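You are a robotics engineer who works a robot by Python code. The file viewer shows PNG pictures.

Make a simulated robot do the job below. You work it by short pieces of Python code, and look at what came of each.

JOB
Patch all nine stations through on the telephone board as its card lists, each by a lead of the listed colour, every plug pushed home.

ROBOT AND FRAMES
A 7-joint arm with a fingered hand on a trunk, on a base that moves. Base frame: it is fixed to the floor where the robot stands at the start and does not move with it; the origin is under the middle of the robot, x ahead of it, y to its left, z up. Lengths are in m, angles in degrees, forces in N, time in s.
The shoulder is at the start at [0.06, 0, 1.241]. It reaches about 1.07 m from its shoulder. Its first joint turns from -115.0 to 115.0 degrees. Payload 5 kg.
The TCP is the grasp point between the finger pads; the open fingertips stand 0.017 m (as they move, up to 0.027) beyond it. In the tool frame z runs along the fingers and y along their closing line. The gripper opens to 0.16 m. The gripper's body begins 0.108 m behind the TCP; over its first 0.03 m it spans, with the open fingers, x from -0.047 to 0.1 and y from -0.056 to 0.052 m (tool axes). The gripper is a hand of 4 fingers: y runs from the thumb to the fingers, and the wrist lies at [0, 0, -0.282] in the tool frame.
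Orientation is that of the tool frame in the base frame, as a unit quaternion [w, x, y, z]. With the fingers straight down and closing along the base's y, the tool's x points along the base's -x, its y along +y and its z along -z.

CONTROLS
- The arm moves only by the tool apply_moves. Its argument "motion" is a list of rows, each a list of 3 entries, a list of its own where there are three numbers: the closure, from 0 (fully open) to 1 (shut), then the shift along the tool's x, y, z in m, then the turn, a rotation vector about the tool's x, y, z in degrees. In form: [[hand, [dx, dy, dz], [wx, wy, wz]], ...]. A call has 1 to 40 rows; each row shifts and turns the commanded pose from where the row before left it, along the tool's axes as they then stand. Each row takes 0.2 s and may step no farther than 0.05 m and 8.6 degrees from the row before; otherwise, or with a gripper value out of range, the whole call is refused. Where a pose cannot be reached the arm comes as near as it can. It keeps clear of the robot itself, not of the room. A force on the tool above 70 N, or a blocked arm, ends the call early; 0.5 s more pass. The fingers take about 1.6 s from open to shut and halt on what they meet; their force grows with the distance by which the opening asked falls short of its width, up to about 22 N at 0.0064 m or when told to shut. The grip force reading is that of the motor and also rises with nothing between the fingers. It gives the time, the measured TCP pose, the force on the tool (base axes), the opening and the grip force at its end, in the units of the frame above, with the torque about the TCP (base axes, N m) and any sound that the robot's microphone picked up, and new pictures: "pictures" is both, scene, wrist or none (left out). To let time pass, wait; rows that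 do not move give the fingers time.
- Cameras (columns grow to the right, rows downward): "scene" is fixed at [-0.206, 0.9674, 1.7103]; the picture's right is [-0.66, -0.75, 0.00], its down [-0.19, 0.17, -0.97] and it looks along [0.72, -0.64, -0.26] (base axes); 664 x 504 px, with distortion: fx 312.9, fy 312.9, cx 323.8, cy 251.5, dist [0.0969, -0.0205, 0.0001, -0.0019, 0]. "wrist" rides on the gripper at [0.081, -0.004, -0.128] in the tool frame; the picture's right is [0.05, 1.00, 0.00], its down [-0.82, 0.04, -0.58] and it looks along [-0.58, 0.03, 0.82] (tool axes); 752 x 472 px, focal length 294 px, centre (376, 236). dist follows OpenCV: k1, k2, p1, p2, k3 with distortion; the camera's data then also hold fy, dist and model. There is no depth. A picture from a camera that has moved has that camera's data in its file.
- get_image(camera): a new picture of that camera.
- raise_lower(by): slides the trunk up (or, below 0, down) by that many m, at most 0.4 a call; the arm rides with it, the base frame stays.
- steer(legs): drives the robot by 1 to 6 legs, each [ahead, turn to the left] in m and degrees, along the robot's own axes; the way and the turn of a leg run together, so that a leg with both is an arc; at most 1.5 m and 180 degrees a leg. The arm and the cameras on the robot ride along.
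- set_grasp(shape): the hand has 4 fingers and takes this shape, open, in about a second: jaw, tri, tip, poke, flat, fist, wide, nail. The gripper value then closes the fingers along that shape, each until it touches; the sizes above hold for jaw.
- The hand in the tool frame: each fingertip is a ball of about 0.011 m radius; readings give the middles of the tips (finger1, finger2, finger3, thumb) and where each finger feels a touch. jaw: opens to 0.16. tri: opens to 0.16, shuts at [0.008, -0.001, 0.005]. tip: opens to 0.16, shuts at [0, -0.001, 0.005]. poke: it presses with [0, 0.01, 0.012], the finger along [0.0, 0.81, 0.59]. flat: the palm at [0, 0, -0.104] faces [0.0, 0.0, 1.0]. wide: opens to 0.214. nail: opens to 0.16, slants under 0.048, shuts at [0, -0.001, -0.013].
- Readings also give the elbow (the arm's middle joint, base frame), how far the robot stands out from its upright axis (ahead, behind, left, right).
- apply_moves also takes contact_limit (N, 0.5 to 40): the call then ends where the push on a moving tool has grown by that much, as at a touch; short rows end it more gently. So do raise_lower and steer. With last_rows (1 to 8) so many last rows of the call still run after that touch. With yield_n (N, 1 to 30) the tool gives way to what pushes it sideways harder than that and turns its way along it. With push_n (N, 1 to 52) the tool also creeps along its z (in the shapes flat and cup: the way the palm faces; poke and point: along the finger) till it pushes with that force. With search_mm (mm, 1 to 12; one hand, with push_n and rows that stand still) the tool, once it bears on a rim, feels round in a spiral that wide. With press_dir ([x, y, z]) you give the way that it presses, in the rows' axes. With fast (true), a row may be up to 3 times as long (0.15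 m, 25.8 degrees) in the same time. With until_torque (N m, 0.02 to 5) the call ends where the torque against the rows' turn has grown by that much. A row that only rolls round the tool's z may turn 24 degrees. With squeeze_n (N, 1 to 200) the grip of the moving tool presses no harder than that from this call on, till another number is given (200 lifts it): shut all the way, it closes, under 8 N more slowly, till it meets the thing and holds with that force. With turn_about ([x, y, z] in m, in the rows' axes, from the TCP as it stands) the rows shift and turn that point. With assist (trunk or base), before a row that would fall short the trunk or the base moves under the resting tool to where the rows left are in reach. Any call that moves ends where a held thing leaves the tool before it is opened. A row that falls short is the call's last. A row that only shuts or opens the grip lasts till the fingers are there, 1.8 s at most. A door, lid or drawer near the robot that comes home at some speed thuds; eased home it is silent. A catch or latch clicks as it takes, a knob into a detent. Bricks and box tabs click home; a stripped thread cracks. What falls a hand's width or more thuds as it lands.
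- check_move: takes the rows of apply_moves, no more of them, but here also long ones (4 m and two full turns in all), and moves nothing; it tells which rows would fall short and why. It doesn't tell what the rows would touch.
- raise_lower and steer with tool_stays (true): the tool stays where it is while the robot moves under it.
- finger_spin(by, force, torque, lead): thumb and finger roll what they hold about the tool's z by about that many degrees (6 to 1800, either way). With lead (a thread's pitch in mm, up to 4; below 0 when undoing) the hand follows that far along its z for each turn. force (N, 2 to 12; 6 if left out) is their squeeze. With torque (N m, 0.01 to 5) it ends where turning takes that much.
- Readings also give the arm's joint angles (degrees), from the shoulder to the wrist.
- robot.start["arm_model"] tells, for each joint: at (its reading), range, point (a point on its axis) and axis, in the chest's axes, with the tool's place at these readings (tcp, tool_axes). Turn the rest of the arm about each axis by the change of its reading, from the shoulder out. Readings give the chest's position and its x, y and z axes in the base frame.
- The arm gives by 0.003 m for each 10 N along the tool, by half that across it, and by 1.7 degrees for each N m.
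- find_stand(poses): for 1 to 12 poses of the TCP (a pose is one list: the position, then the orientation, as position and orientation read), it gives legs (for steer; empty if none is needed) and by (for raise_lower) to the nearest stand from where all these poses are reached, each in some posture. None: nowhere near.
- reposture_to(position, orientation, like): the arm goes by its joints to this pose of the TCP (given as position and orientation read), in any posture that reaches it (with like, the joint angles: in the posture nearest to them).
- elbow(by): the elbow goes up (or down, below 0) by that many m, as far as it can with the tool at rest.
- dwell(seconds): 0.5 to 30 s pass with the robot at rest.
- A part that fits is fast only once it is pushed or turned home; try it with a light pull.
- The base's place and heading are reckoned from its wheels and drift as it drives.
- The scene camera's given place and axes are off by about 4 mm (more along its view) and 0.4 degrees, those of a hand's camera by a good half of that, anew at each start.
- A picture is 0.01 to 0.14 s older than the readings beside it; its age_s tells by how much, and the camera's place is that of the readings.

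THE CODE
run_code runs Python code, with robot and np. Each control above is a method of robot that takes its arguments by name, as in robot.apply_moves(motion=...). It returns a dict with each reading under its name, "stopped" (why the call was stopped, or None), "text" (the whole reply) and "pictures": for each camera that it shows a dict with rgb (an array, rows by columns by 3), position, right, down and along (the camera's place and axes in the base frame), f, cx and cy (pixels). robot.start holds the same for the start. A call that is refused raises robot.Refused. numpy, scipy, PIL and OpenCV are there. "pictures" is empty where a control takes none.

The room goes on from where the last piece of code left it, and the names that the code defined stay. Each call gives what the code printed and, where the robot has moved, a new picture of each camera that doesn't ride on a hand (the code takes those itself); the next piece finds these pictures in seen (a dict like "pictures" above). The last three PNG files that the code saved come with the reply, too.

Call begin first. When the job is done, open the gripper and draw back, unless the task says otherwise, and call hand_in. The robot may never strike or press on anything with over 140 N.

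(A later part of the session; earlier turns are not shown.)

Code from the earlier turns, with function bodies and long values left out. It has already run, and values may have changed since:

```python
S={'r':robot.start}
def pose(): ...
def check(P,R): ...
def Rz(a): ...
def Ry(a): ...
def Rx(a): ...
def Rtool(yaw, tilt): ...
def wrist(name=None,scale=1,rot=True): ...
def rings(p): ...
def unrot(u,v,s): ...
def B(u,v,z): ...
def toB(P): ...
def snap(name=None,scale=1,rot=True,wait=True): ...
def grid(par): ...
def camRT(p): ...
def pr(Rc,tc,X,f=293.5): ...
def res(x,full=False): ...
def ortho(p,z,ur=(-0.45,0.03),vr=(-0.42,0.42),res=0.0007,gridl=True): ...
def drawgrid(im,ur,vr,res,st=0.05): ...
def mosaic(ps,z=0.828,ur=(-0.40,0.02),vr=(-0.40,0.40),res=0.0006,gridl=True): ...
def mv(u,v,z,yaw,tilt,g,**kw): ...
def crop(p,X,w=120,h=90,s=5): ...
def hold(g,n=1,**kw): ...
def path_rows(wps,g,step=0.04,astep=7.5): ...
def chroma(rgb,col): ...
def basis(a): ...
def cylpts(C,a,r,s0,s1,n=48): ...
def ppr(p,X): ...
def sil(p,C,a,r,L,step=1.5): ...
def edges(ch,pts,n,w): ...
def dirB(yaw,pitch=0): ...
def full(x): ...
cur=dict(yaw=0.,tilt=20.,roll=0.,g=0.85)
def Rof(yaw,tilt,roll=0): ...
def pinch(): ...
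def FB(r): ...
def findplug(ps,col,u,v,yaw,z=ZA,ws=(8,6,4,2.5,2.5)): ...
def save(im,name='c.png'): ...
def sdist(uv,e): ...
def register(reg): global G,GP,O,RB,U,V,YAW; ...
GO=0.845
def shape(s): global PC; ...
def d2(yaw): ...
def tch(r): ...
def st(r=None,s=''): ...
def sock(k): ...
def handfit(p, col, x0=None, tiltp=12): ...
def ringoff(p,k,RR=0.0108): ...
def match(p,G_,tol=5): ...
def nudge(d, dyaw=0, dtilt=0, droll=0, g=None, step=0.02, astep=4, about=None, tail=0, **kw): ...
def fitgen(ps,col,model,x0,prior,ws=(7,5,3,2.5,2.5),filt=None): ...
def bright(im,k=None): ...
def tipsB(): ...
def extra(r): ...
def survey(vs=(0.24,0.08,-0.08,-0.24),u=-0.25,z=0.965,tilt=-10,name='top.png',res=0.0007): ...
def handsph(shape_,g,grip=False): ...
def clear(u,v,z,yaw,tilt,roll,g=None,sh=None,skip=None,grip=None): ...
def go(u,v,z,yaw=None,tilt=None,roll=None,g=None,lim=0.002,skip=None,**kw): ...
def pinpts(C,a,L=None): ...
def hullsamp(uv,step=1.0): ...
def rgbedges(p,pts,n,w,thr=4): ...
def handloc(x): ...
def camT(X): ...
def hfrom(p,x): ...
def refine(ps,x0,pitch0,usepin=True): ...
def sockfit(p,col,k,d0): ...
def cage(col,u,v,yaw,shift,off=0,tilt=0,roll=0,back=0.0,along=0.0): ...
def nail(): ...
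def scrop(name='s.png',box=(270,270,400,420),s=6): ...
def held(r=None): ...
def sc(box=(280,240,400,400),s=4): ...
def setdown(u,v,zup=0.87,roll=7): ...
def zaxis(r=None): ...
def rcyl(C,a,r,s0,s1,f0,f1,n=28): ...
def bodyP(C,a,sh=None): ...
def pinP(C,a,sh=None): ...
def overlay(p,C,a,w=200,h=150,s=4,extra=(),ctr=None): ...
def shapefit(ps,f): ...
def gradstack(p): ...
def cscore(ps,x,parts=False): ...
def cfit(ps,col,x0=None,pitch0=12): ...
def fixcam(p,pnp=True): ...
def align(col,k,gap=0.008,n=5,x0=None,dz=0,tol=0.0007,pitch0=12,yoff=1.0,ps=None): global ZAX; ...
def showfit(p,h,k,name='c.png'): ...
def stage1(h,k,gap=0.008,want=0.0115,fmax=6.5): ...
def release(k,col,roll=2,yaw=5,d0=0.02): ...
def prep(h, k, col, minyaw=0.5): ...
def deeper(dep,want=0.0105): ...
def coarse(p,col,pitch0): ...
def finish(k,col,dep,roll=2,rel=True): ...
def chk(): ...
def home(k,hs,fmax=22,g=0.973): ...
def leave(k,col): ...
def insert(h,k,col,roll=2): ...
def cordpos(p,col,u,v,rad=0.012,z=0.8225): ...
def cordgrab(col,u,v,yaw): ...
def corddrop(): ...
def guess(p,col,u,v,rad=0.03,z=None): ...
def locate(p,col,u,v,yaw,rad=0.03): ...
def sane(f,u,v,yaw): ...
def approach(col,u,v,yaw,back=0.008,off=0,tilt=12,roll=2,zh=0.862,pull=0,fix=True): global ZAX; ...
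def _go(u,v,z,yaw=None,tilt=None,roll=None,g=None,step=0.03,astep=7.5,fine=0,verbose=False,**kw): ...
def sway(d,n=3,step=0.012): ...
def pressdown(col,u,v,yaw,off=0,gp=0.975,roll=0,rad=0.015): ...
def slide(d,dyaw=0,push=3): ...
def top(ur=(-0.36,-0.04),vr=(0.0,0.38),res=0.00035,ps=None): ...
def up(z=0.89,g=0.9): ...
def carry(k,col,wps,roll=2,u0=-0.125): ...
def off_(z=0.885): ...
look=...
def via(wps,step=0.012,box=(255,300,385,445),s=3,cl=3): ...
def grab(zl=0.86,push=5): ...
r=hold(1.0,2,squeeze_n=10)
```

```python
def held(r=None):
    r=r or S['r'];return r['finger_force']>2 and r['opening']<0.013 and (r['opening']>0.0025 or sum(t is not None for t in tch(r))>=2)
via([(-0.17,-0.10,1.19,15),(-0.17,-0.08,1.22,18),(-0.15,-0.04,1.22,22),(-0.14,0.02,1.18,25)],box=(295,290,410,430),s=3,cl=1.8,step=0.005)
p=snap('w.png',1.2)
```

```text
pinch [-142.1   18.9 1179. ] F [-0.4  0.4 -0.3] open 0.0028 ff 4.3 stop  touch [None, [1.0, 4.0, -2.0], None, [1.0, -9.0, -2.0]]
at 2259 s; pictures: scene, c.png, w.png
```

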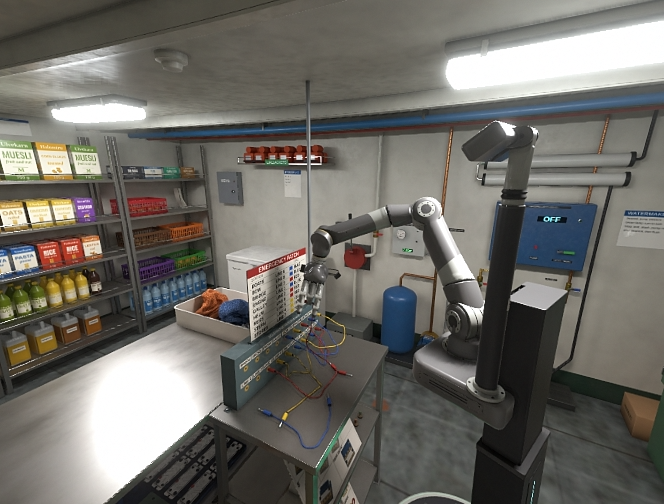

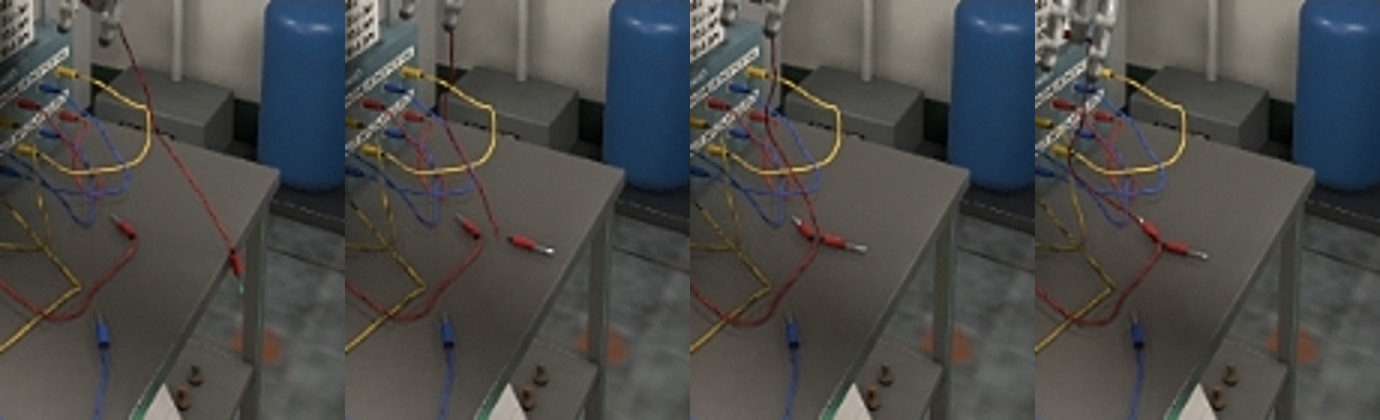

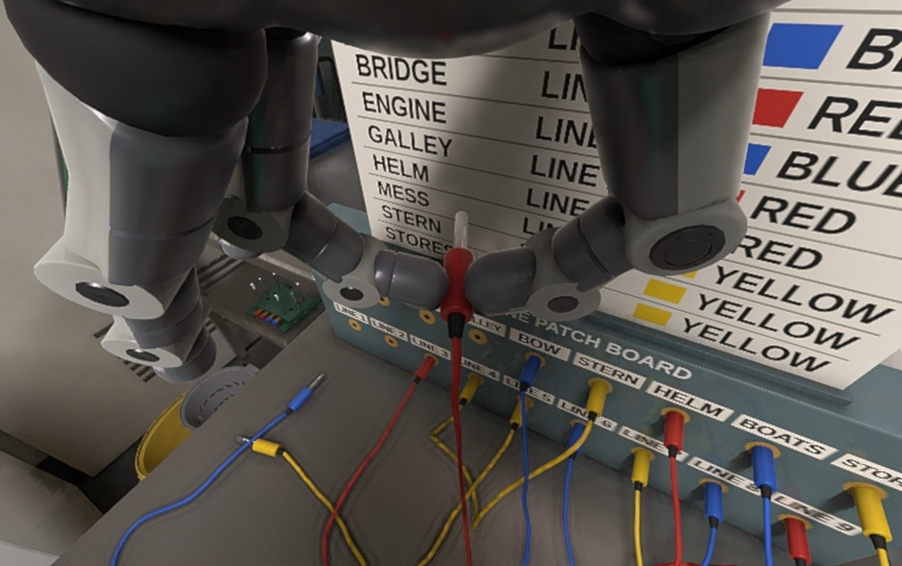

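```python
via([(-0.15,0.11,1.09,25),(-0.14,0.175,0.98,15),(-0.125,0.198,0.90,3)],box=(265,300,395,430),s=3,cl=2)
p=fixcam(snap('w.png',1.2))
```

```text
pinch [-123.   196.3  896.1] F [ 0.1 -0.   0.7] open 0.0028 ff 4.7 stop  touch [None, [1.0, 4.0, -2.0], None, [0.0, -9.0, -2.0]]
at 2274 s; pictures: scene, c.png, w.png
```

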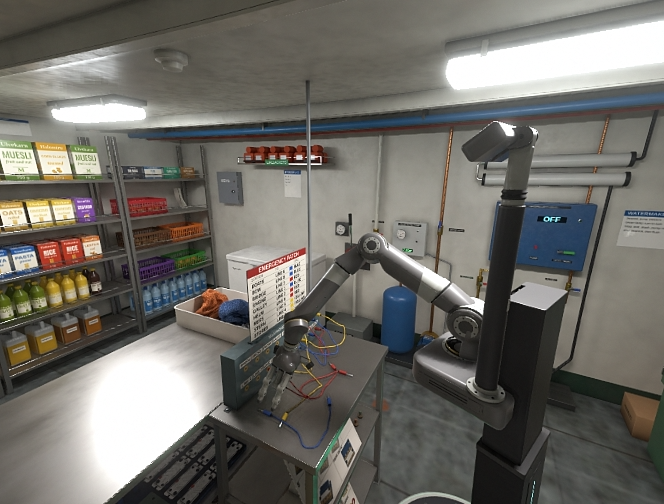

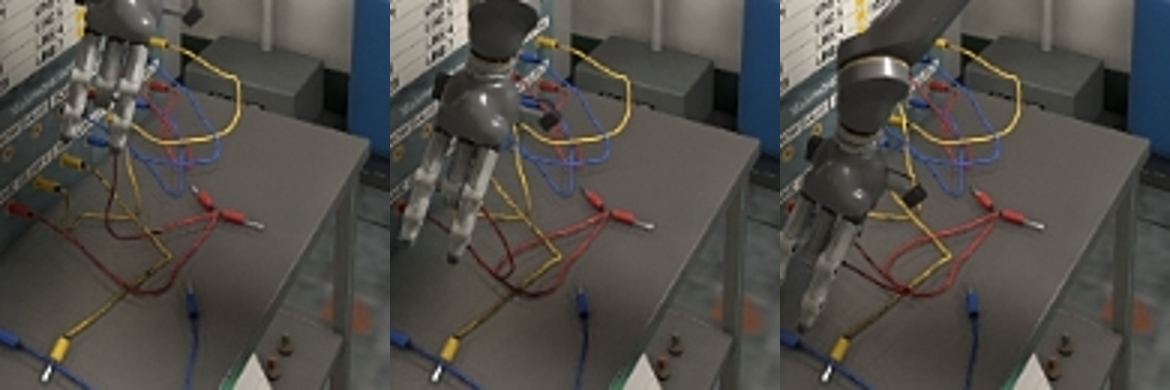

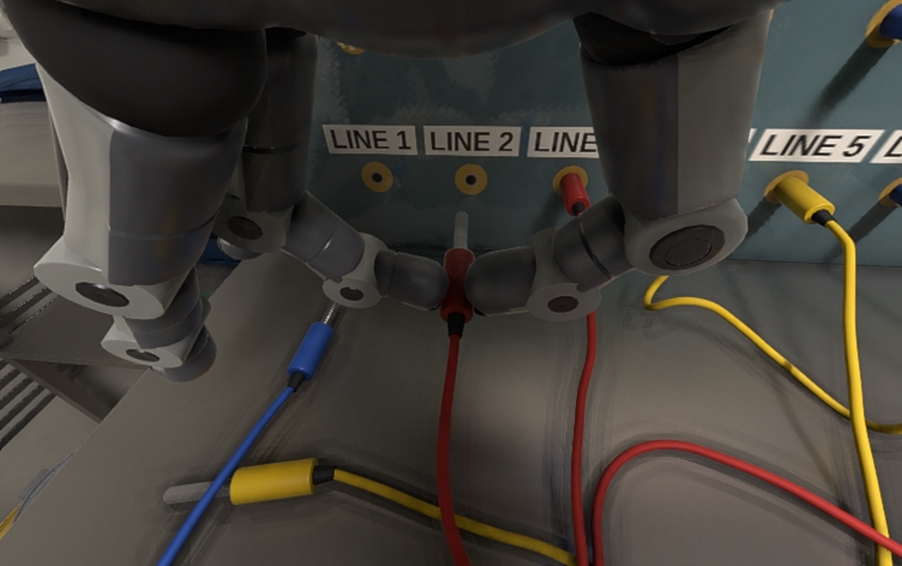

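```python
ZAX=zaxis()
for p0 in (12,0,-8):
    x,sc_=cfit([p],'r',None,p0);print(p0,x.round(1),sc_.round(2))
```

```text
12 [ 6.3 -3.  -3.1 -0.4  4.3] [0.39 0.5  0.4  0.65 0.7 ]
0 [ 6.3 -2.9 -3.1 -0.4  3.9] [0.39 0.5  0.39 0.67 0.7 ]
-8 [ 6.6 -2.9 -3.1 -0.8 -9.9] [0.09 0.42 0.32 0.51 0.44]
at 2274 s; pictures: none, as the robot has not moved
```

```python
go(-0.10,0.2,0.87,0,8,5,step=0.012)
setdown(-0.095,0.2)
p=fixcam(snap('w.png',1.2));f=locate(p,'r',-0.088,0.2,0,0.025);print(f)
f=approach('r',*f[:3],back=0.009,roll=2)
grab(0.865,push=5)
p,h=carry(('L',2),'r',[],roll=2,u0=-0.105)
```

```text
aerr 0.2 pinch [-95.4 200.6 836.3] F [0.3 1.  1.4] open 0.003 ff 7.2 stop stopped in row 6: the force on the tool changed by as much a touch [[32.0, 96.0, 13.0], [-0.0, 3.0, -2.0], None, [-2.0, -9.0, -2.0]]
set pinch [-95.4 200.6 836.3] F [0.3 1.  1.4] open 0.003 ff 7.2 stop stopped in row 6: the force on the tool changed by as much a touch [[32.0, 96.0, 13.0], [-0.0, 3.0, -2.0], None, [-2.0, -9.0, -2.0]]
(-0.0871470256148989, 0.2027243766675543, -2.091852953503459, 0.24448334848513076, 136.0)
seen [ -0.0879   0.2031  -2.1009   0.1505 134.    ]
between tips [ 9.8 -0.2 -6.1 -0.3 12.5] [0.38 0.54 0.33 0.47 0.63]
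shut pinch [-96.8 204.1 832.1] F [-0.4  0.3  4. ] open 0.0083 ff 4.5 stop  touch [[31.0, 118.0, -2.0], [1.0, 4.0, -9.0], None, [3.0, -8.0, -9.0]]
lift pinch [-96.6 203.  863.2] F [-1.  -1.1 -0.3] open 0.0077 ff 5.3 stop  touch [None, [-1.0, 4.0, -9.0], None, [0.0, -8.0, -11.0]]
 pinch [-81.6 196.5 882.9] F [-0.3  0.9 -0.7] open 0.0063 ff 10.2 stop  touch [None, [-0.0, 5.0, -10.0], None, [1.0, -8.0, -11.0]]
fit [ 8.1 -2.1 -8.  -0.3 13.4] [0.33 0.42 0.31 0.53 0.57] rings 3 err [18.5  0.7  1.9] yaw 0.0 pitch -1.5
fit [ 7.2 -1.6 -8.1 -1.  12.9] [0.4  0.38 0.3  0.6  0.57] rings 1 err [-0.4  0.4 -0.3] yaw -0.8 pitch 0.5
 pinch [-61.1 196.6 883.6] F [ 0.1  0.1 -0.5] open 0.0063 ff 10.3 stop  touch [None, [0.0, 5.0, -10.0], None, [1.0, -8.0, -11.0]]
at 2298 s; pictures: scene, w.png, c.png
```

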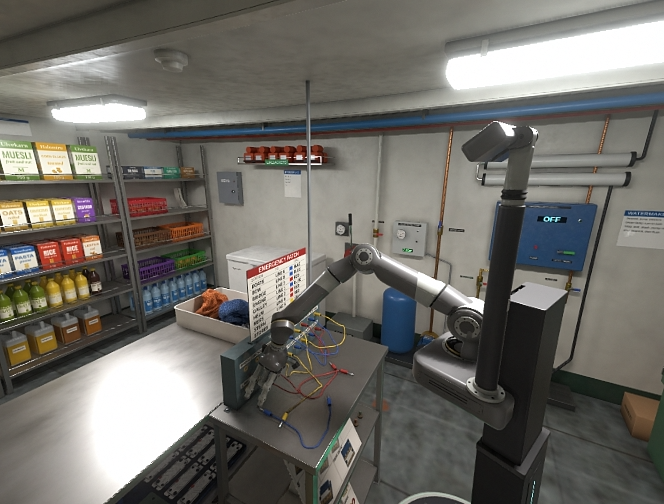

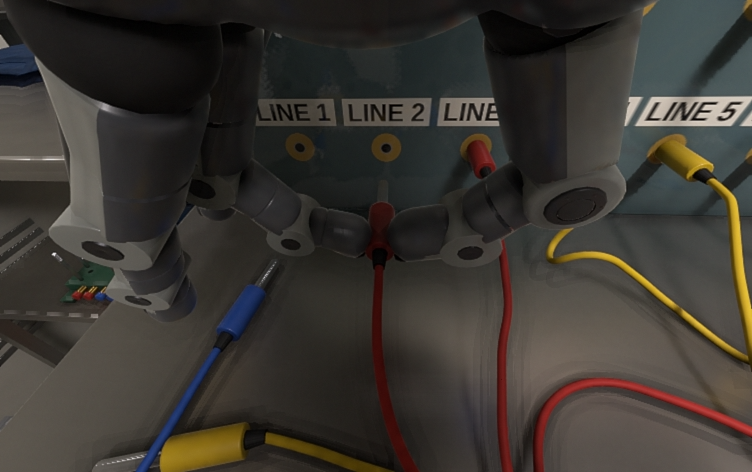

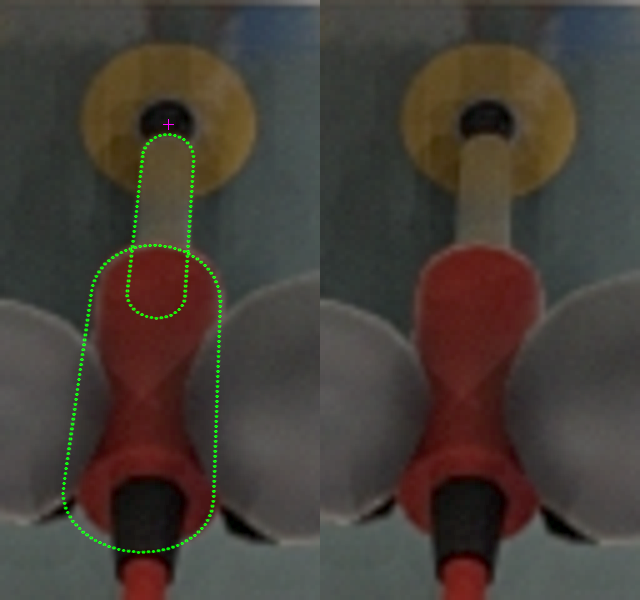

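```python
ok=insert(h,('L',2),'r',roll=2);print(ok)
if ok:
    go(-0.2,0.19,0.98,0,0,0)
    sv=look(vs=(0.2,0.06,-0.08),vr=(-0.22,0.36),res=0.00045,u=-0.265)
```

```text
-0.1:-0.1,-0.1,-0.1 | -1.0:0.0,0.0,-0.5 | 1.1:0.1,-0.0,-0.3 | 3.4:0.2,-0.1,-0.3 | 5.4:0.0,-0.2,-0.2 | 7.3:1.0,-0.2,-0.7 | 8.2:2.3,-0.2,-0.3 | 10.0:4.4,-0.3,0.3 | 11.8:4.0,-0.5,0.0
stage1 depth 11.8 f3 -10.4 pinch [-41.8 198.2 884.6] F [-4.  -0.5  0. ] open 0.0063 ff 10.0 stop  touch [None, [1.0, 5.0, -10.0], [-39.0, 95.0, 7.0], [2.0, -8.0, -10.0]]
standing [16.3  0. ] 0.36 119 e [ 2.8  1.1 -0.6] rings 2
 pinch [-61.1 195.4 879. ] F [ 0.4 -0.1 -0. ] open 0.0195 ff 0.0 stop  touch []
-55.5:3 | -54.2:3 | -53.9:5 | -51.5:7 | -50.5:10 | -48.9:11 | -48.0:13 | -45.1:12 | -42.8:11 | -41.9:12 | -39.2:10 snap | -37.4:11 | -36.8:15
f3 -16.9 pinch [-36.8 198.1 880.4] F [-14.6  -1.1   1. ] open 0.0049 ff 2.3 stop  touch [None, [-4.0, 7.0, -10.0], None, [-4.0, -7.0, -12.0]]
('L', 2) seat gap mm [0.2 0.9] 0.28 93
True
at 2338 s; pictures: scene, c.png, top.png
```

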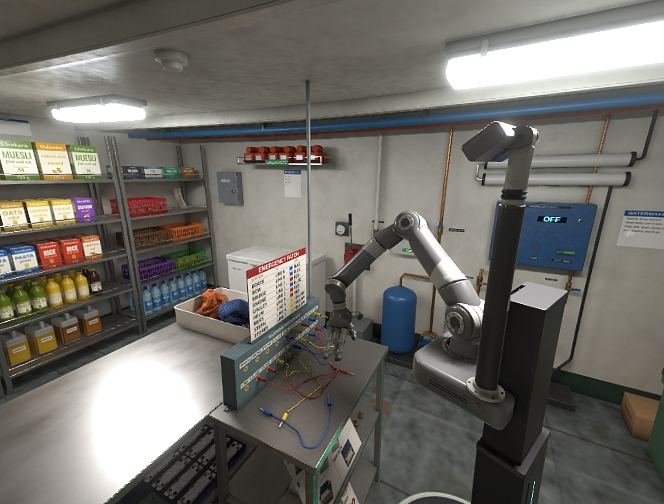

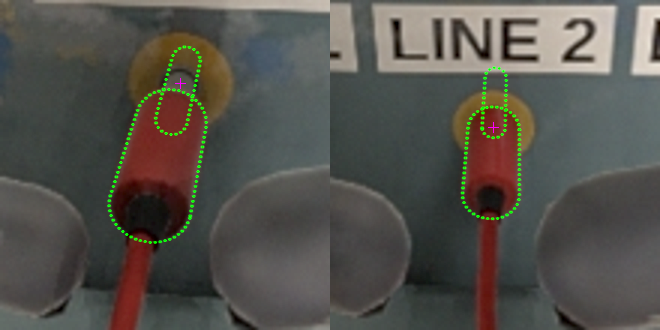

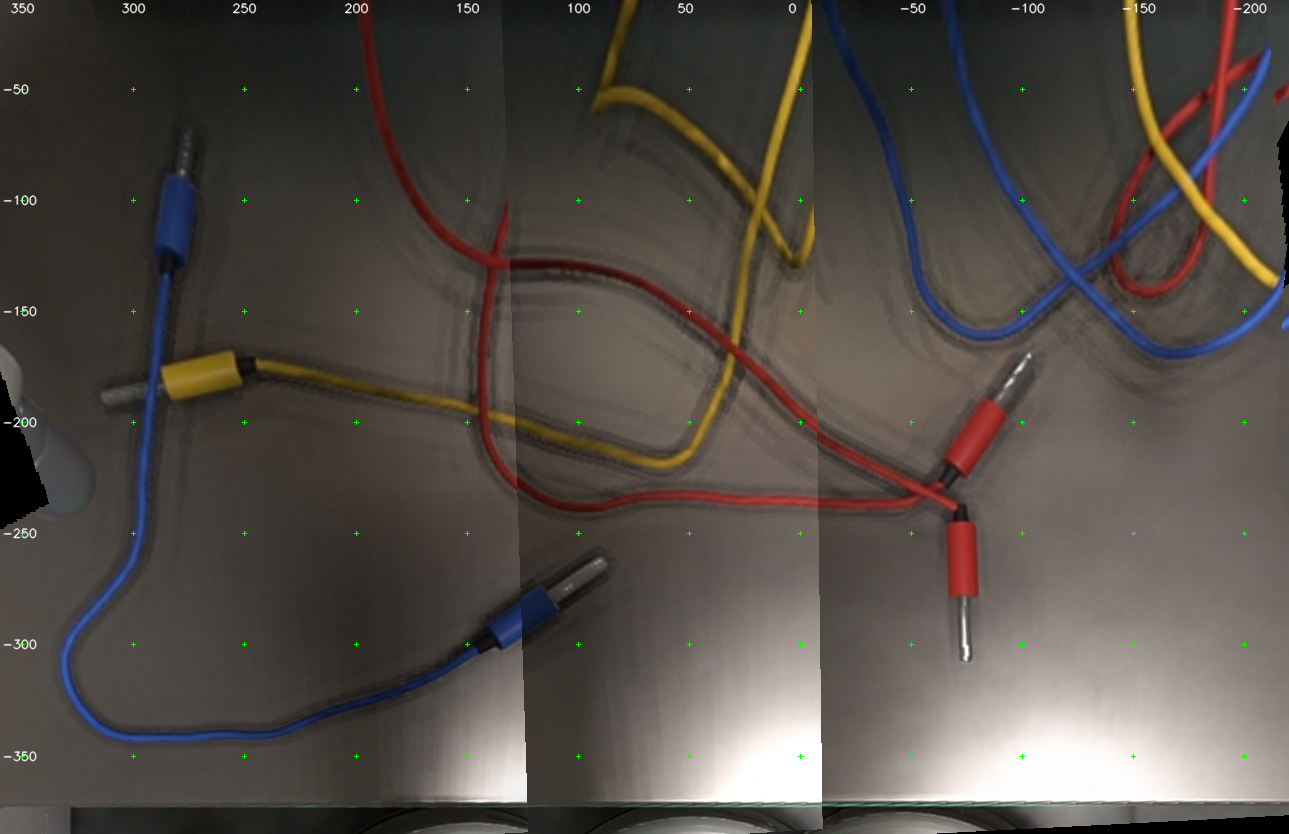

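```python
f=locate(sv[2],'r',-0.262,-0.073,-178,0.015);print(f)
go(-0.27,-0.075,0.97,-178,12,2,g=GO)
f=approach('r',*f[:3],back=0.008,roll=2)
grab(0.865,push=5);hold(1.0,2,squeeze_n=10)
via([(-0.27,-0.06,0.93,-130),(-0.25,-0.02,0.975,-70),(-0.19,0.03,0.985,-15)],box=(265,300,395,430),s=3,cl=2)
p=snap('w.png',1.2)
```

```text
(-0.2620305810702773, -0.0728347322414759, -177.91010850840559, 0.05529700035393259, 106.0)
seen [  -0.2635   -0.072  -178.296     0.1613  109.    ]
between tips [ 8.  -2.4 -6.8  0.5 13.3] [0.61 0.76 0.7  0.86 0.88]
shut pinch [-255.8  -72.8  832.9] F [ 0.1 -1.2  5.2] open 0.0088 ff 4.9 stop  touch [[31.0, 118.0, -2.0], [0.0, 3.0, -10.0], [-28.0, 101.0, 12.0], [3.0, -10.0, -9.0]]
shut pinch [-255.2  -72.7  832.3] F [ 0.1 -1.   7.2] open 0.0075 ff 4.3 stop  touch [[32.0, 118.0, -0.0], [1.0, 3.0, -10.0], [-28.0, 101.0, 11.0], [4.0, -12.0, -6.0]]
shut pinch [-255.3  -73.2  832.6] F [ 0.2 -1.2  7.5] open 0.0082 ff 5.0 stop  touch [[32.0, 117.0, -0.0], [0.0, 5.0, -10.0], None, [4.0, -12.0, -8.0]]
lift pinch [-256.2  -73.7  860.4] F [-0.2 -0.3 -0.1] open 0.0071 ff 3.1 stop  touch [None, [1.0, 4.0, -9.0], None, [1.0, -8.0, -10.0]]
aerr 16.3 pinch [-266.   -64.1  906. ] F [ 0.3  0.2 -0.1] open 0.0 ff 3.9 stop stopped in row 10: the held thing left the tool; the command touch []
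 pinch [-266.   -64.1  906. ] F [ 0.3  0.2 -0.1] open 0.0 ff 3.9 stop stopped in row 10: the held thing left the tool; the command touch []
Traceback (most recent call last):
  File "code168", line 5, in <module>
    via([(-0.27,-0.06,0.93,-130),(-0.25,-0.02,0.975,-70),(-0.19,0.03,0.985,-15)],box=(265,300,395,430),s=3,cl=2)
    ~~~^^^^^^^^^^^^^^^^^^^^^^^^^^^^^^^^^^^^^^^^^^^^^^^^^^^^^^^^^^^^^^^^^^^^^^^^^^^^^^^^^^^^^^^^^^^^^^^^^^^^^^^^^
  File "code141", line 6, in via
    if r['stopped'] or not held(): st(r);save(np.hstack(ims),'c.png');raise RuntimeError('via stopped')
                                                                      ^^^^^^^^^^^^^^^^^^^^^^^^^^^^^^^^^
RuntimeError: via stopped
at 2367 s; pictures: scene, c.png
```

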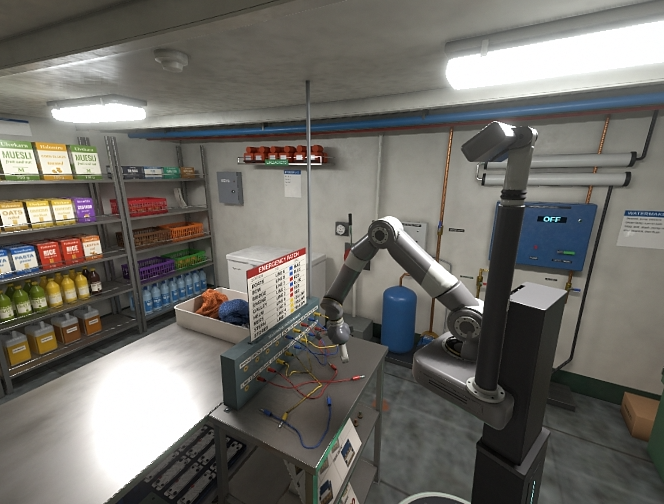

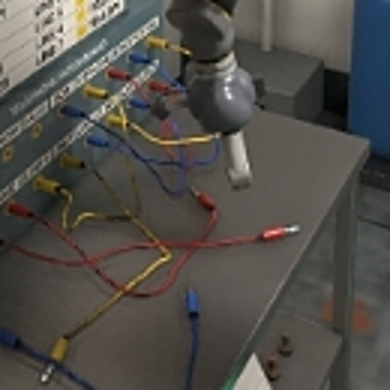

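```python
hold(GO,2,squeeze_n=200);cur['g']=GO
go(-0.28,-0.08,0.94,-130,0,0,g=0.2,fine=1)
p=top(ur=(-0.39,-0.12),vr=(-0.25,0.12),res=0.0004)
```

```text
at 2372 s; pictures: scene, top.png
```

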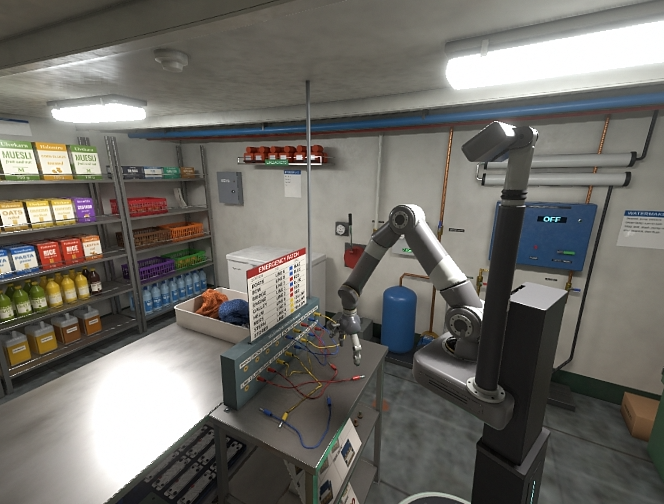

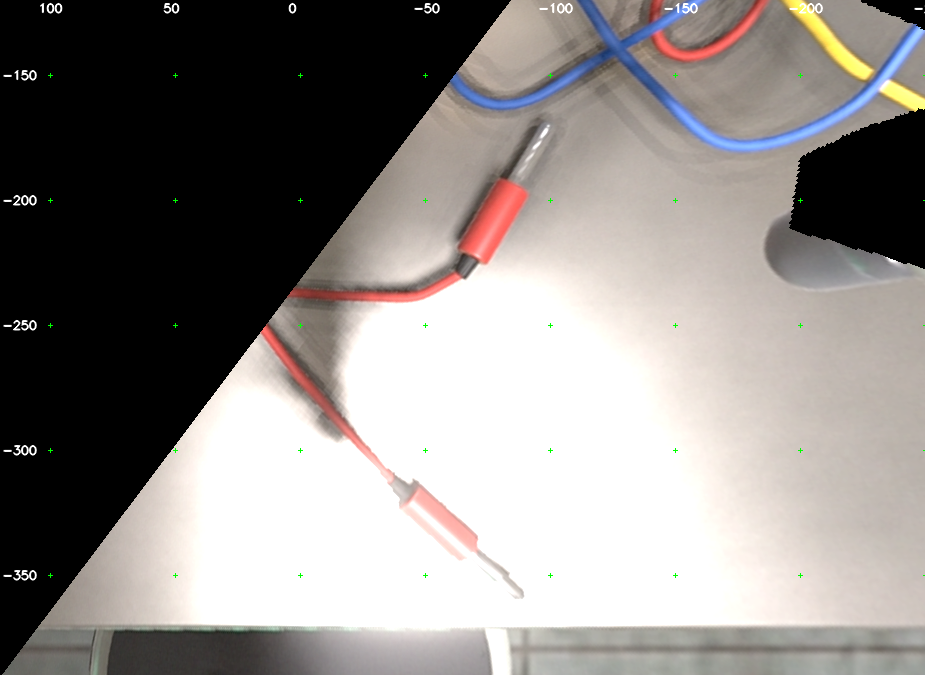

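```python
def grab(zl=0.852,push=4):
    r=hold(GO,4,push_n=push)
    r=hold(1.0,1,push_n=push,squeeze_n=5);cur['g']=1.0
    for i in range(5):
        r=hold(1.0,2,push_n=push)
        if r['finger_force']>4: break
    st(r,'shut')
    u,v,z=pinch()
    r=go(u,v,zl,step=0.006)
    if held(r): r=hold(1.0,4,squeeze_n=10)
    st(r,'lift')
    if not held(r): raise RuntimeError('not held')
    return r['finger_force']>7.5
f=locate(p,'r',-0.329,-0.056,-132,0.015) or (-0.329,-0.056,-132);print(f)
f=approach('r',*f[:3],back=0.009,roll=2)
good=grab();print(good)
p=snap('w.png',1.2)
```

```text
(-0.32718272061429843, -0.0544033281197309, -131.71379808949666, 0.10731217910717317, 95.0)
seen [  -0.3253   -0.0539 -131.9621    0.0865  124.    ]
between tips [ 9.4 -3.  -6.8  0.3 12.9] [0.48 0.65 0.57 0.68 0.63]
shut pinch [-317.9  -46.8  832.3] F [ 1.3 -0.6  3.9] open 0.0076 ff 5.7 stop  touch [[32.0, 116.0, -0.0], [1.0, 5.0, -9.0], None, [2.0, -8.0, -10.0]]
lift pinch [-319.3  -46.2  851.1] F [-0.   0.1 -0.2] open 0.0058 ff 9.3 stop  touch [[32.0, 96.0, 14.0], [0.0, 4.0, -10.0], None, [1.0, -9.0, -10.0]]
True
at 2385 s; pictures: scene, w.png
```

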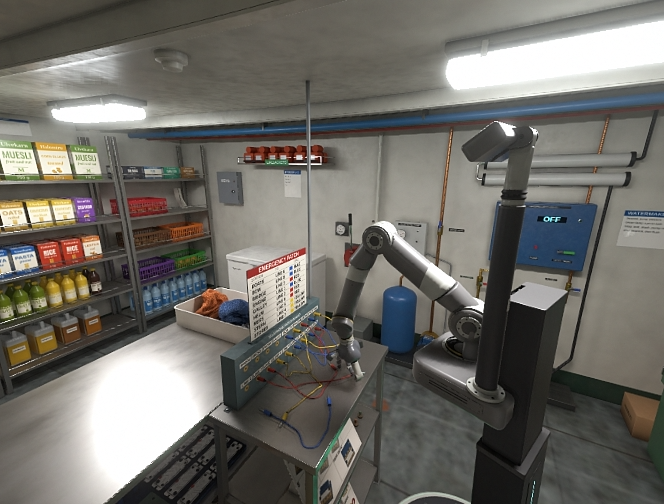

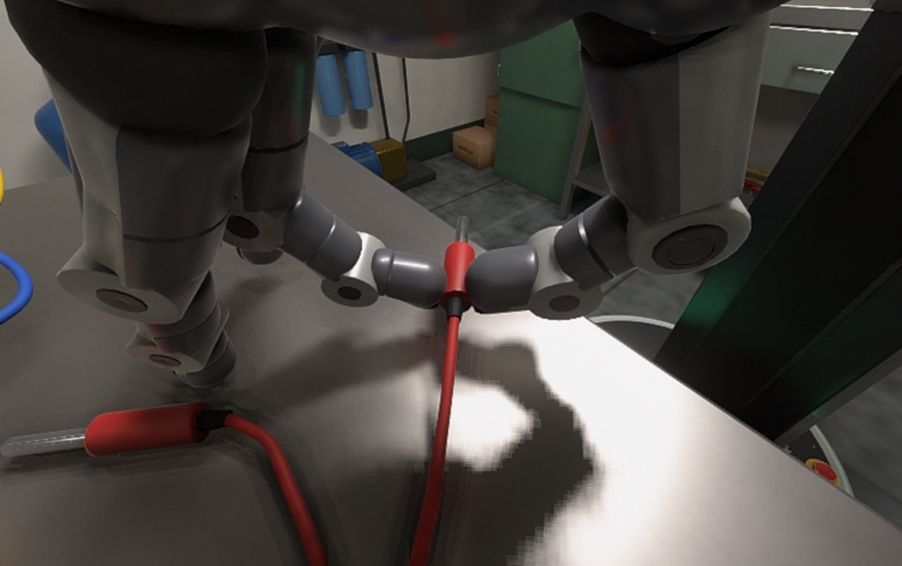

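```python
via([(-0.29,-0.03,0.90,-120),(-0.24,0.0,0.965,-65),(-0.18,0.04,0.98,-15)],box=(265,300,395,430),s=3,cl=2)
p,h=carry(('T',4),'r',[],roll=2,u0=-0.115)
```

```text
pinch [-179.9   40.8  980. ] F [-1.1 -0.7 -0.2] open 0.0057 ff 10.3 stop  touch [None, [1.0, 4.0, -10.0], None, [1.0, -7.0, -10.0]]
 pinch [-82.3  65.6 971.1] F [ 0.5  0.2 -0.3] open 0.0057 ff 9.7 stop  touch [None, [1.0, 4.0, -10.0], None, [1.0, -8.0, -10.0]]
fit [ 8.1 -2.4 -7.3 -1.8 12.9] [0.43 0.32 0.36 0.56 0.62] rings 5 err [20.2  2.3 -0.1] yaw -1.6 pitch -0.9
fit [ 8.1 -2.4 -7.2 -1.7 12.7] [0.42 0.28 0.33 0.57 0.56] rings 3 err [-1.8  2.7 -0.4] yaw 0.3 pitch -0.7
fit [ 9.5 -2.7 -7.4 -1.5 13.6] [0.33 0.4  0.32 0.54 0.52] rings 3 err [-0.7 -2.   0.5] yaw 0.5 pitch -1.6
fit [ 9.5 -2.8 -7.3 -1.3 13.4] [0.33 0.41 0.3  0.51 0.47] rings 3 err [-0.1  0.2  0.4] yaw 0.6 pitch 0.1
 pinch [-63.6  65.7 970.1] F [-0.1 -0.  -0.3] open 0.0057 ff 10.2 stop  touch [None, [0.0, 4.0, -10.0], None, [2.0, -8.0, -11.0]]
at 2407 s; pictures: scene, w.png, c.png
```

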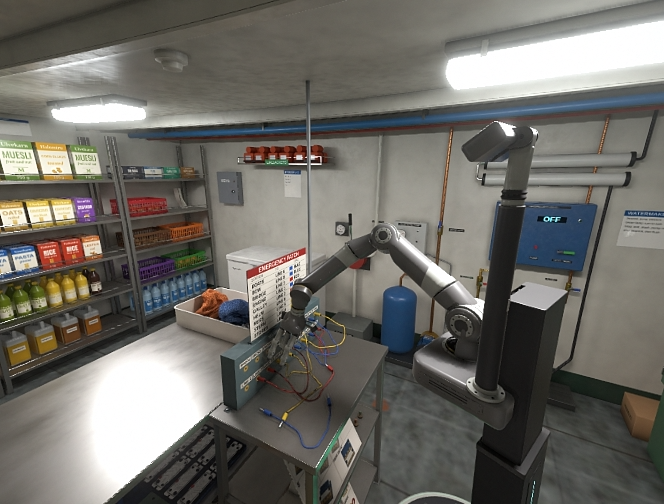

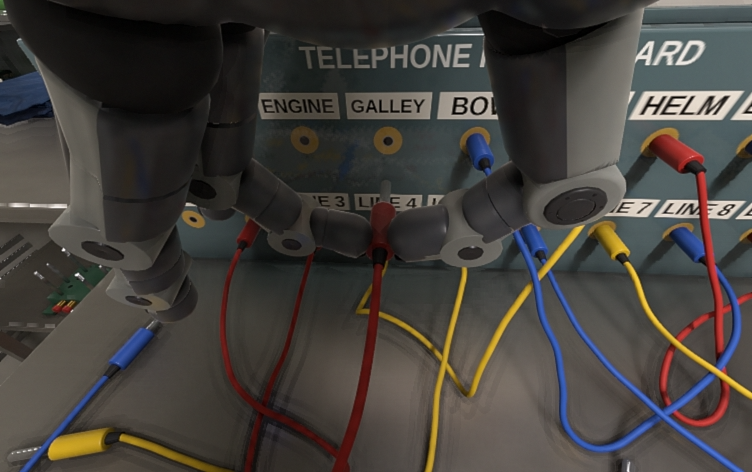

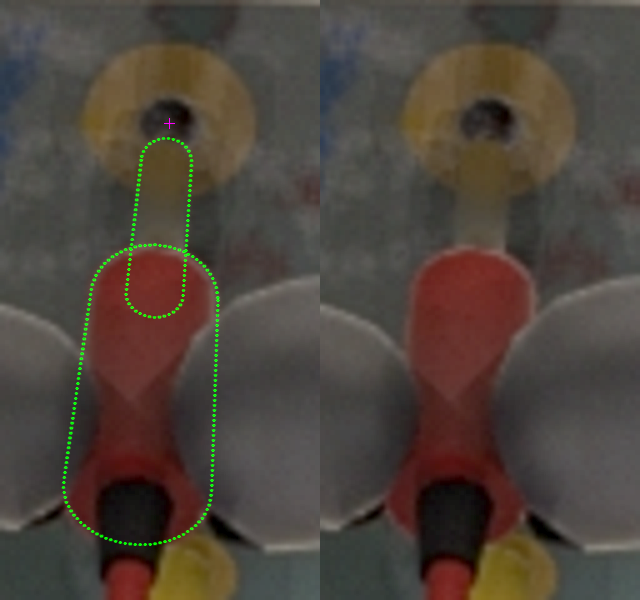

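```python
ok=insert(h,('T',4),'r',roll=2);print(ok)
if ok:
    go(-0.22,0.07,1.0,0,0,0)
    sv=look(vs=(-0.06,0.08,0.22),vr=(-0.2,0.38),res=0.00045,u=-0.265)
```

```text
0.9:0.3,-0.0,-0.3 | 3.0:-0.0,-0.0,-0.0 | 3.7:0.1,-0.0,-0.2 | 4.7:0.1,-0.2,-0.3 | 7.3:0.2,-0.5,-0.2 | 8.2:2.6,-0.1,-0.0 | 8.9:3.3,0.5,0.4 | 10.1:4.7,-0.2,0.2 | 12.3:4.2,0.1,0.4
stage1 depth 12.3 f3 -15.5 pinch [-43.5  66.2 971.2] F [-4.2  0.1  0.4] open 0.0057 ff 9.9 stop  touch [None, [1.0, 4.0, -10.0], None, [0.0, -8.0, -10.0]]
standing [17.5  1. ] 0.29 117 e [ 0.1 -0.9 -1.4] rings 6
 pinch [-59.3  65.8 965.6] F [-0.3 -0.4 -0.1] open 0.0198 ff 0.1 stop  touch []
-58.2:3 | -55.4:6 | -53.5:7 | -51.0:7 | -50.0:9 | -49.8:10 | -47.7:12 | -45.0:10 | -44.2:11 | -40.8:11 | -39.3:10 snap | -37.5:13 | -37.2:16
f3 -16.8 pinch [-37.2  64.9 965.2] F [-15.6  -0.3   0.8] open 0.005 ff 1.9 stop  touch [None, [-5.0, 8.0, -10.0], None, [-5.0, -7.0, -11.0]]
('T', 4) seat gap mm [0.5 0.2] 0.18 92
True
at 2446 s; pictures: scene, c.png, top.png
```

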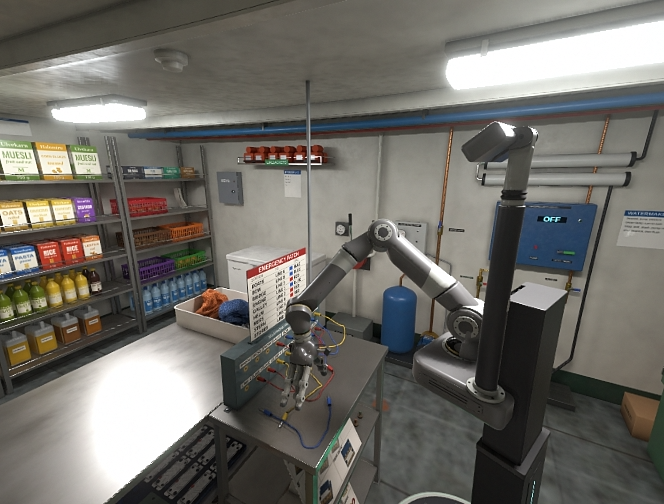

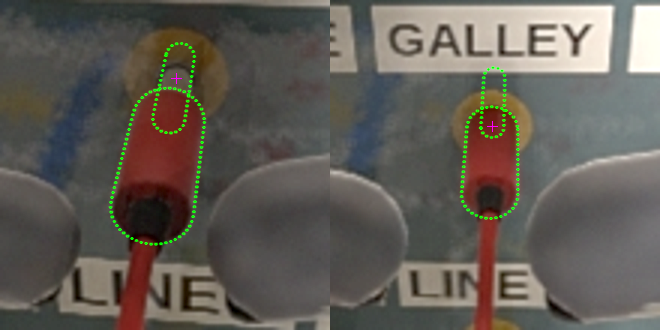

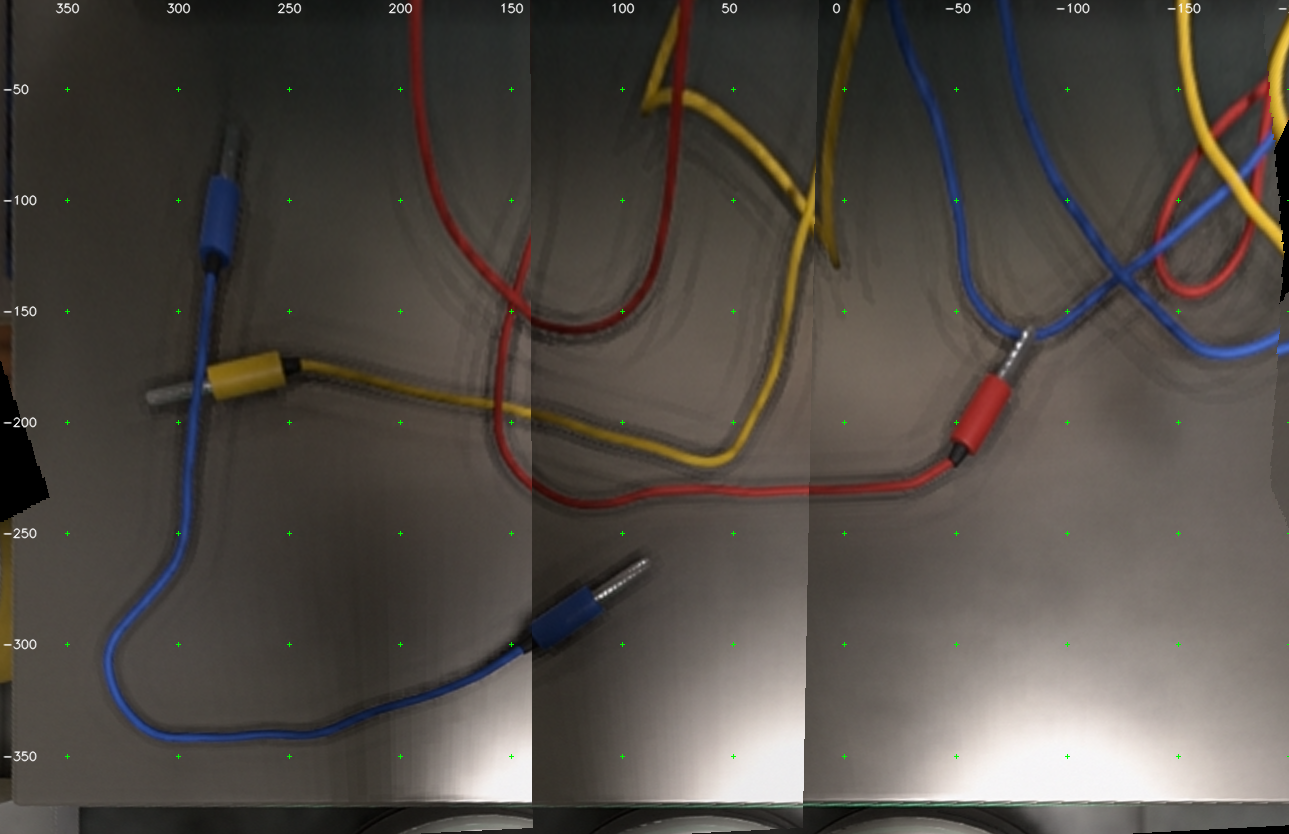

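```python
f=locate(sv[2],'b',-0.109,0.281,-5,0.015);print(f)
go(-0.14,0.285,0.92,-5,12,2,g=GO)
f=approach('b',*f[:3],back=0.009,roll=2)
good=grab();print(good)
if good:
    p,h=carry(('L',1),'b',[(-0.11,0.275,0.875,0)],roll=2,u0=-0.105)
```

```text
(-0.1131738928596012, 0.280814230774922, -7.867244664658398, 0.23672639130298362, 74.0)
seen [ -0.1142   0.281   -7.4573   0.1624 120.    ]
between tips [10.9 -1.4 -5.9 -0.5 15.1] [0.34 0.4  0.27 0.44 0.61]
shut pinch [-123.7  282.4  832.3] F [ 0.2 -0.6  2.3] open 0.009 ff 5.2 stop  touch [None, [2.0, 4.0, -10.0], None, [4.0, -9.0, -8.0]]
lift pinch [-122.8  282.9  850.3] F [ 0.1 -0.1 -0.1] open 0.0071 ff 4.2 stop  touch [None, [0.0, 4.0, -10.0], None, [2.0, -9.0, -11.0]]
False
at 2458 s; pictures: scene
```

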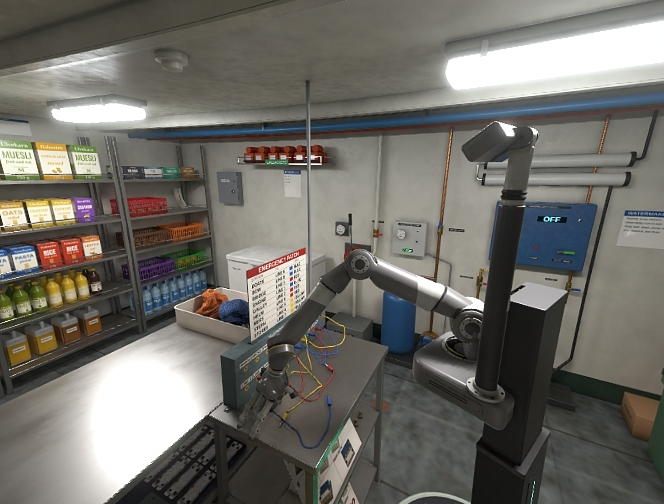

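```python
p,h=carry(('L',1),'b',[(-0.115,0.275,0.875,0)],roll=2,u0=-0.105)
```

```text
pinch [-80.4 262.3 883.6] F [ 0.8  0.  -0.1] open 0.0071 ff 4.4 stop  touch [None, [0.0, 4.0, -10.0], None, [1.0, -9.0, -11.0]]
fit [10.3 -2.7 -6.8 -0.3 15.2] [0.37 0.36 0.23 0.39 0.47] rings 2 err [16.   2.2  4.2] yaw -0.3 pitch -3.2
fit [10.  -2.7 -6.9 -0.4 14.7] [0.35 0.34 0.25 0.45 0.49] rings 2 err [ 0.9 -2.3  0.5] yaw -0.4 pitch 0.5
fit [10.1 -2.7 -6.9 -0.4 14.7] [0.35 0.38 0.25 0.53 0.51] rings 1 err [-1.4  0.2 -0.9] yaw -0.2 pitch 0.5
fit [10.5 -2.5 -6.9 -0.7 15. ] [0.35 0.44 0.25 0.63 0.54] rings 1 err [0.1 1.  0.5] yaw -0.6 pitch 0.3
fit [10.6 -2.4 -6.9 -0.9 14.9] [0.35 0.47 0.27 0.68 0.55] rings 2 err [ 0.1 -0.4  0.4] yaw -0.8 pitch 0.3
 pinch [-65.3 265.1 883.9] F [-0.1  0.1 -0.2] open 0.0072 ff 4.9 stop  touch [None, [-0.0, 4.0, -10.0], None, [1.0, -10.0, -10.0]]
at 2468 s; pictures: scene, w.png, c.png
```

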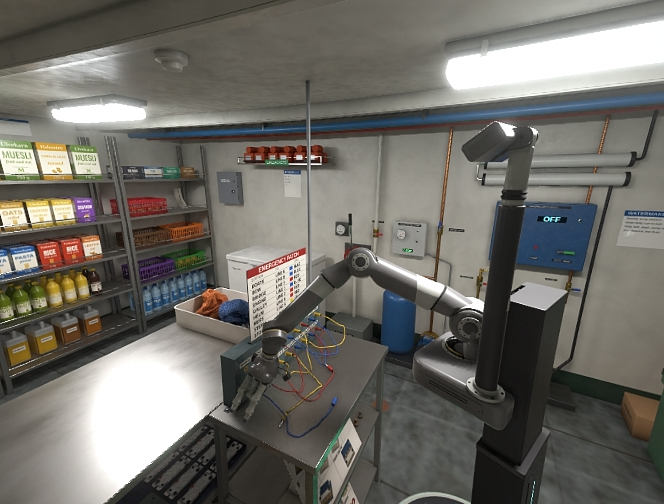

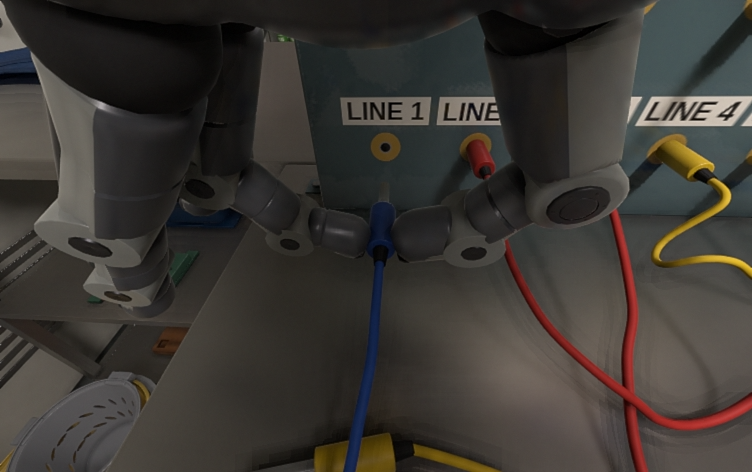

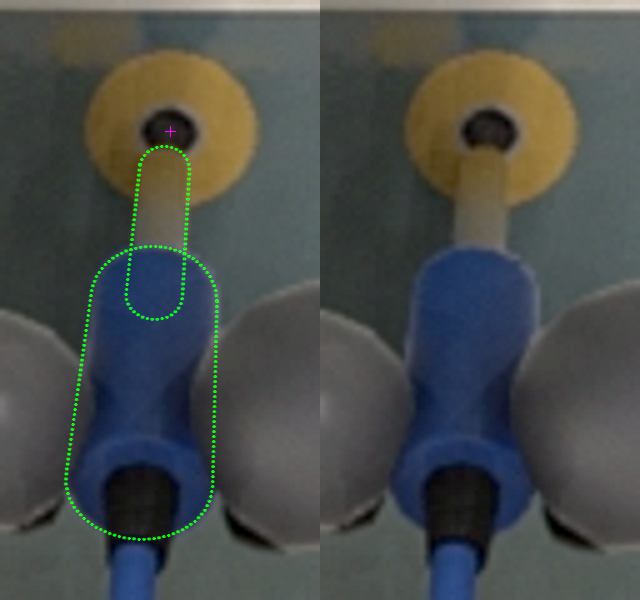

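```python
ok=insert(h,('L',1),'b',roll=2);print(ok)
if ok:
    go(-0.22,0.26,0.98,0,0,0)
    sv=look(vs=(0.22,0.08),vr=(-0.12,0.38),res=0.00045,u=-0.275)
```

```text
0.7:-0.0,-0.2,-0.2 | 1.0:-0.1,-0.2,-0.3 | 3.7:-0.1,-0.1,-0.5 | 5.3:-0.2,-0.0,-0.6 | 6.6:0.1,0.2,-0.1 | 8.2:-0.0,-0.2,-0.5 | 9.5:1.0,0.1,-0.1 | 11.5:2.1,0.1,-0.5
stage1 depth 11.5 f3 -14.7 pinch [-45.7 264.3 886. ] F [-2.1  0.1 -0.5] open 0.007 ff 8.5 stop  touch [None, [-0.0, 4.0, -10.0], None, [1.0, -9.0, -11.0]]
standing [20.6  0.1] 0.19 85 e [-0.8 -0.  -3.5] rings 1
 pinch [-61.8 261.9 882.3] F [-0.2  0.   0. ] open 0.019 ff 0.0 stop  touch []
-58.7:4 | -58.9:5 | -56.5:4 | -53.5:4 | -52.5:6 | -51.5:7 | -50.4:9 | -49.1:11 | -47.7:13 | -43.4:9 | -41.1:9 | -40.4:9 | -37.4:10 snap | -36.9:14 | -37.2:17
f3 -20.0 pinch [-37.2 262.8 881.9] F [-16.8  -0.1   0.2] open 0.0048 ff 0.6 stop  touch [None, [-5.0, 7.0, -9.0], None, [-4.0, -6.0, -11.0]]
('L', 1) seat gap mm [0.1 1.1] 0.29 83
True
at 2506 s; pictures: scene, c.png, top.png
```

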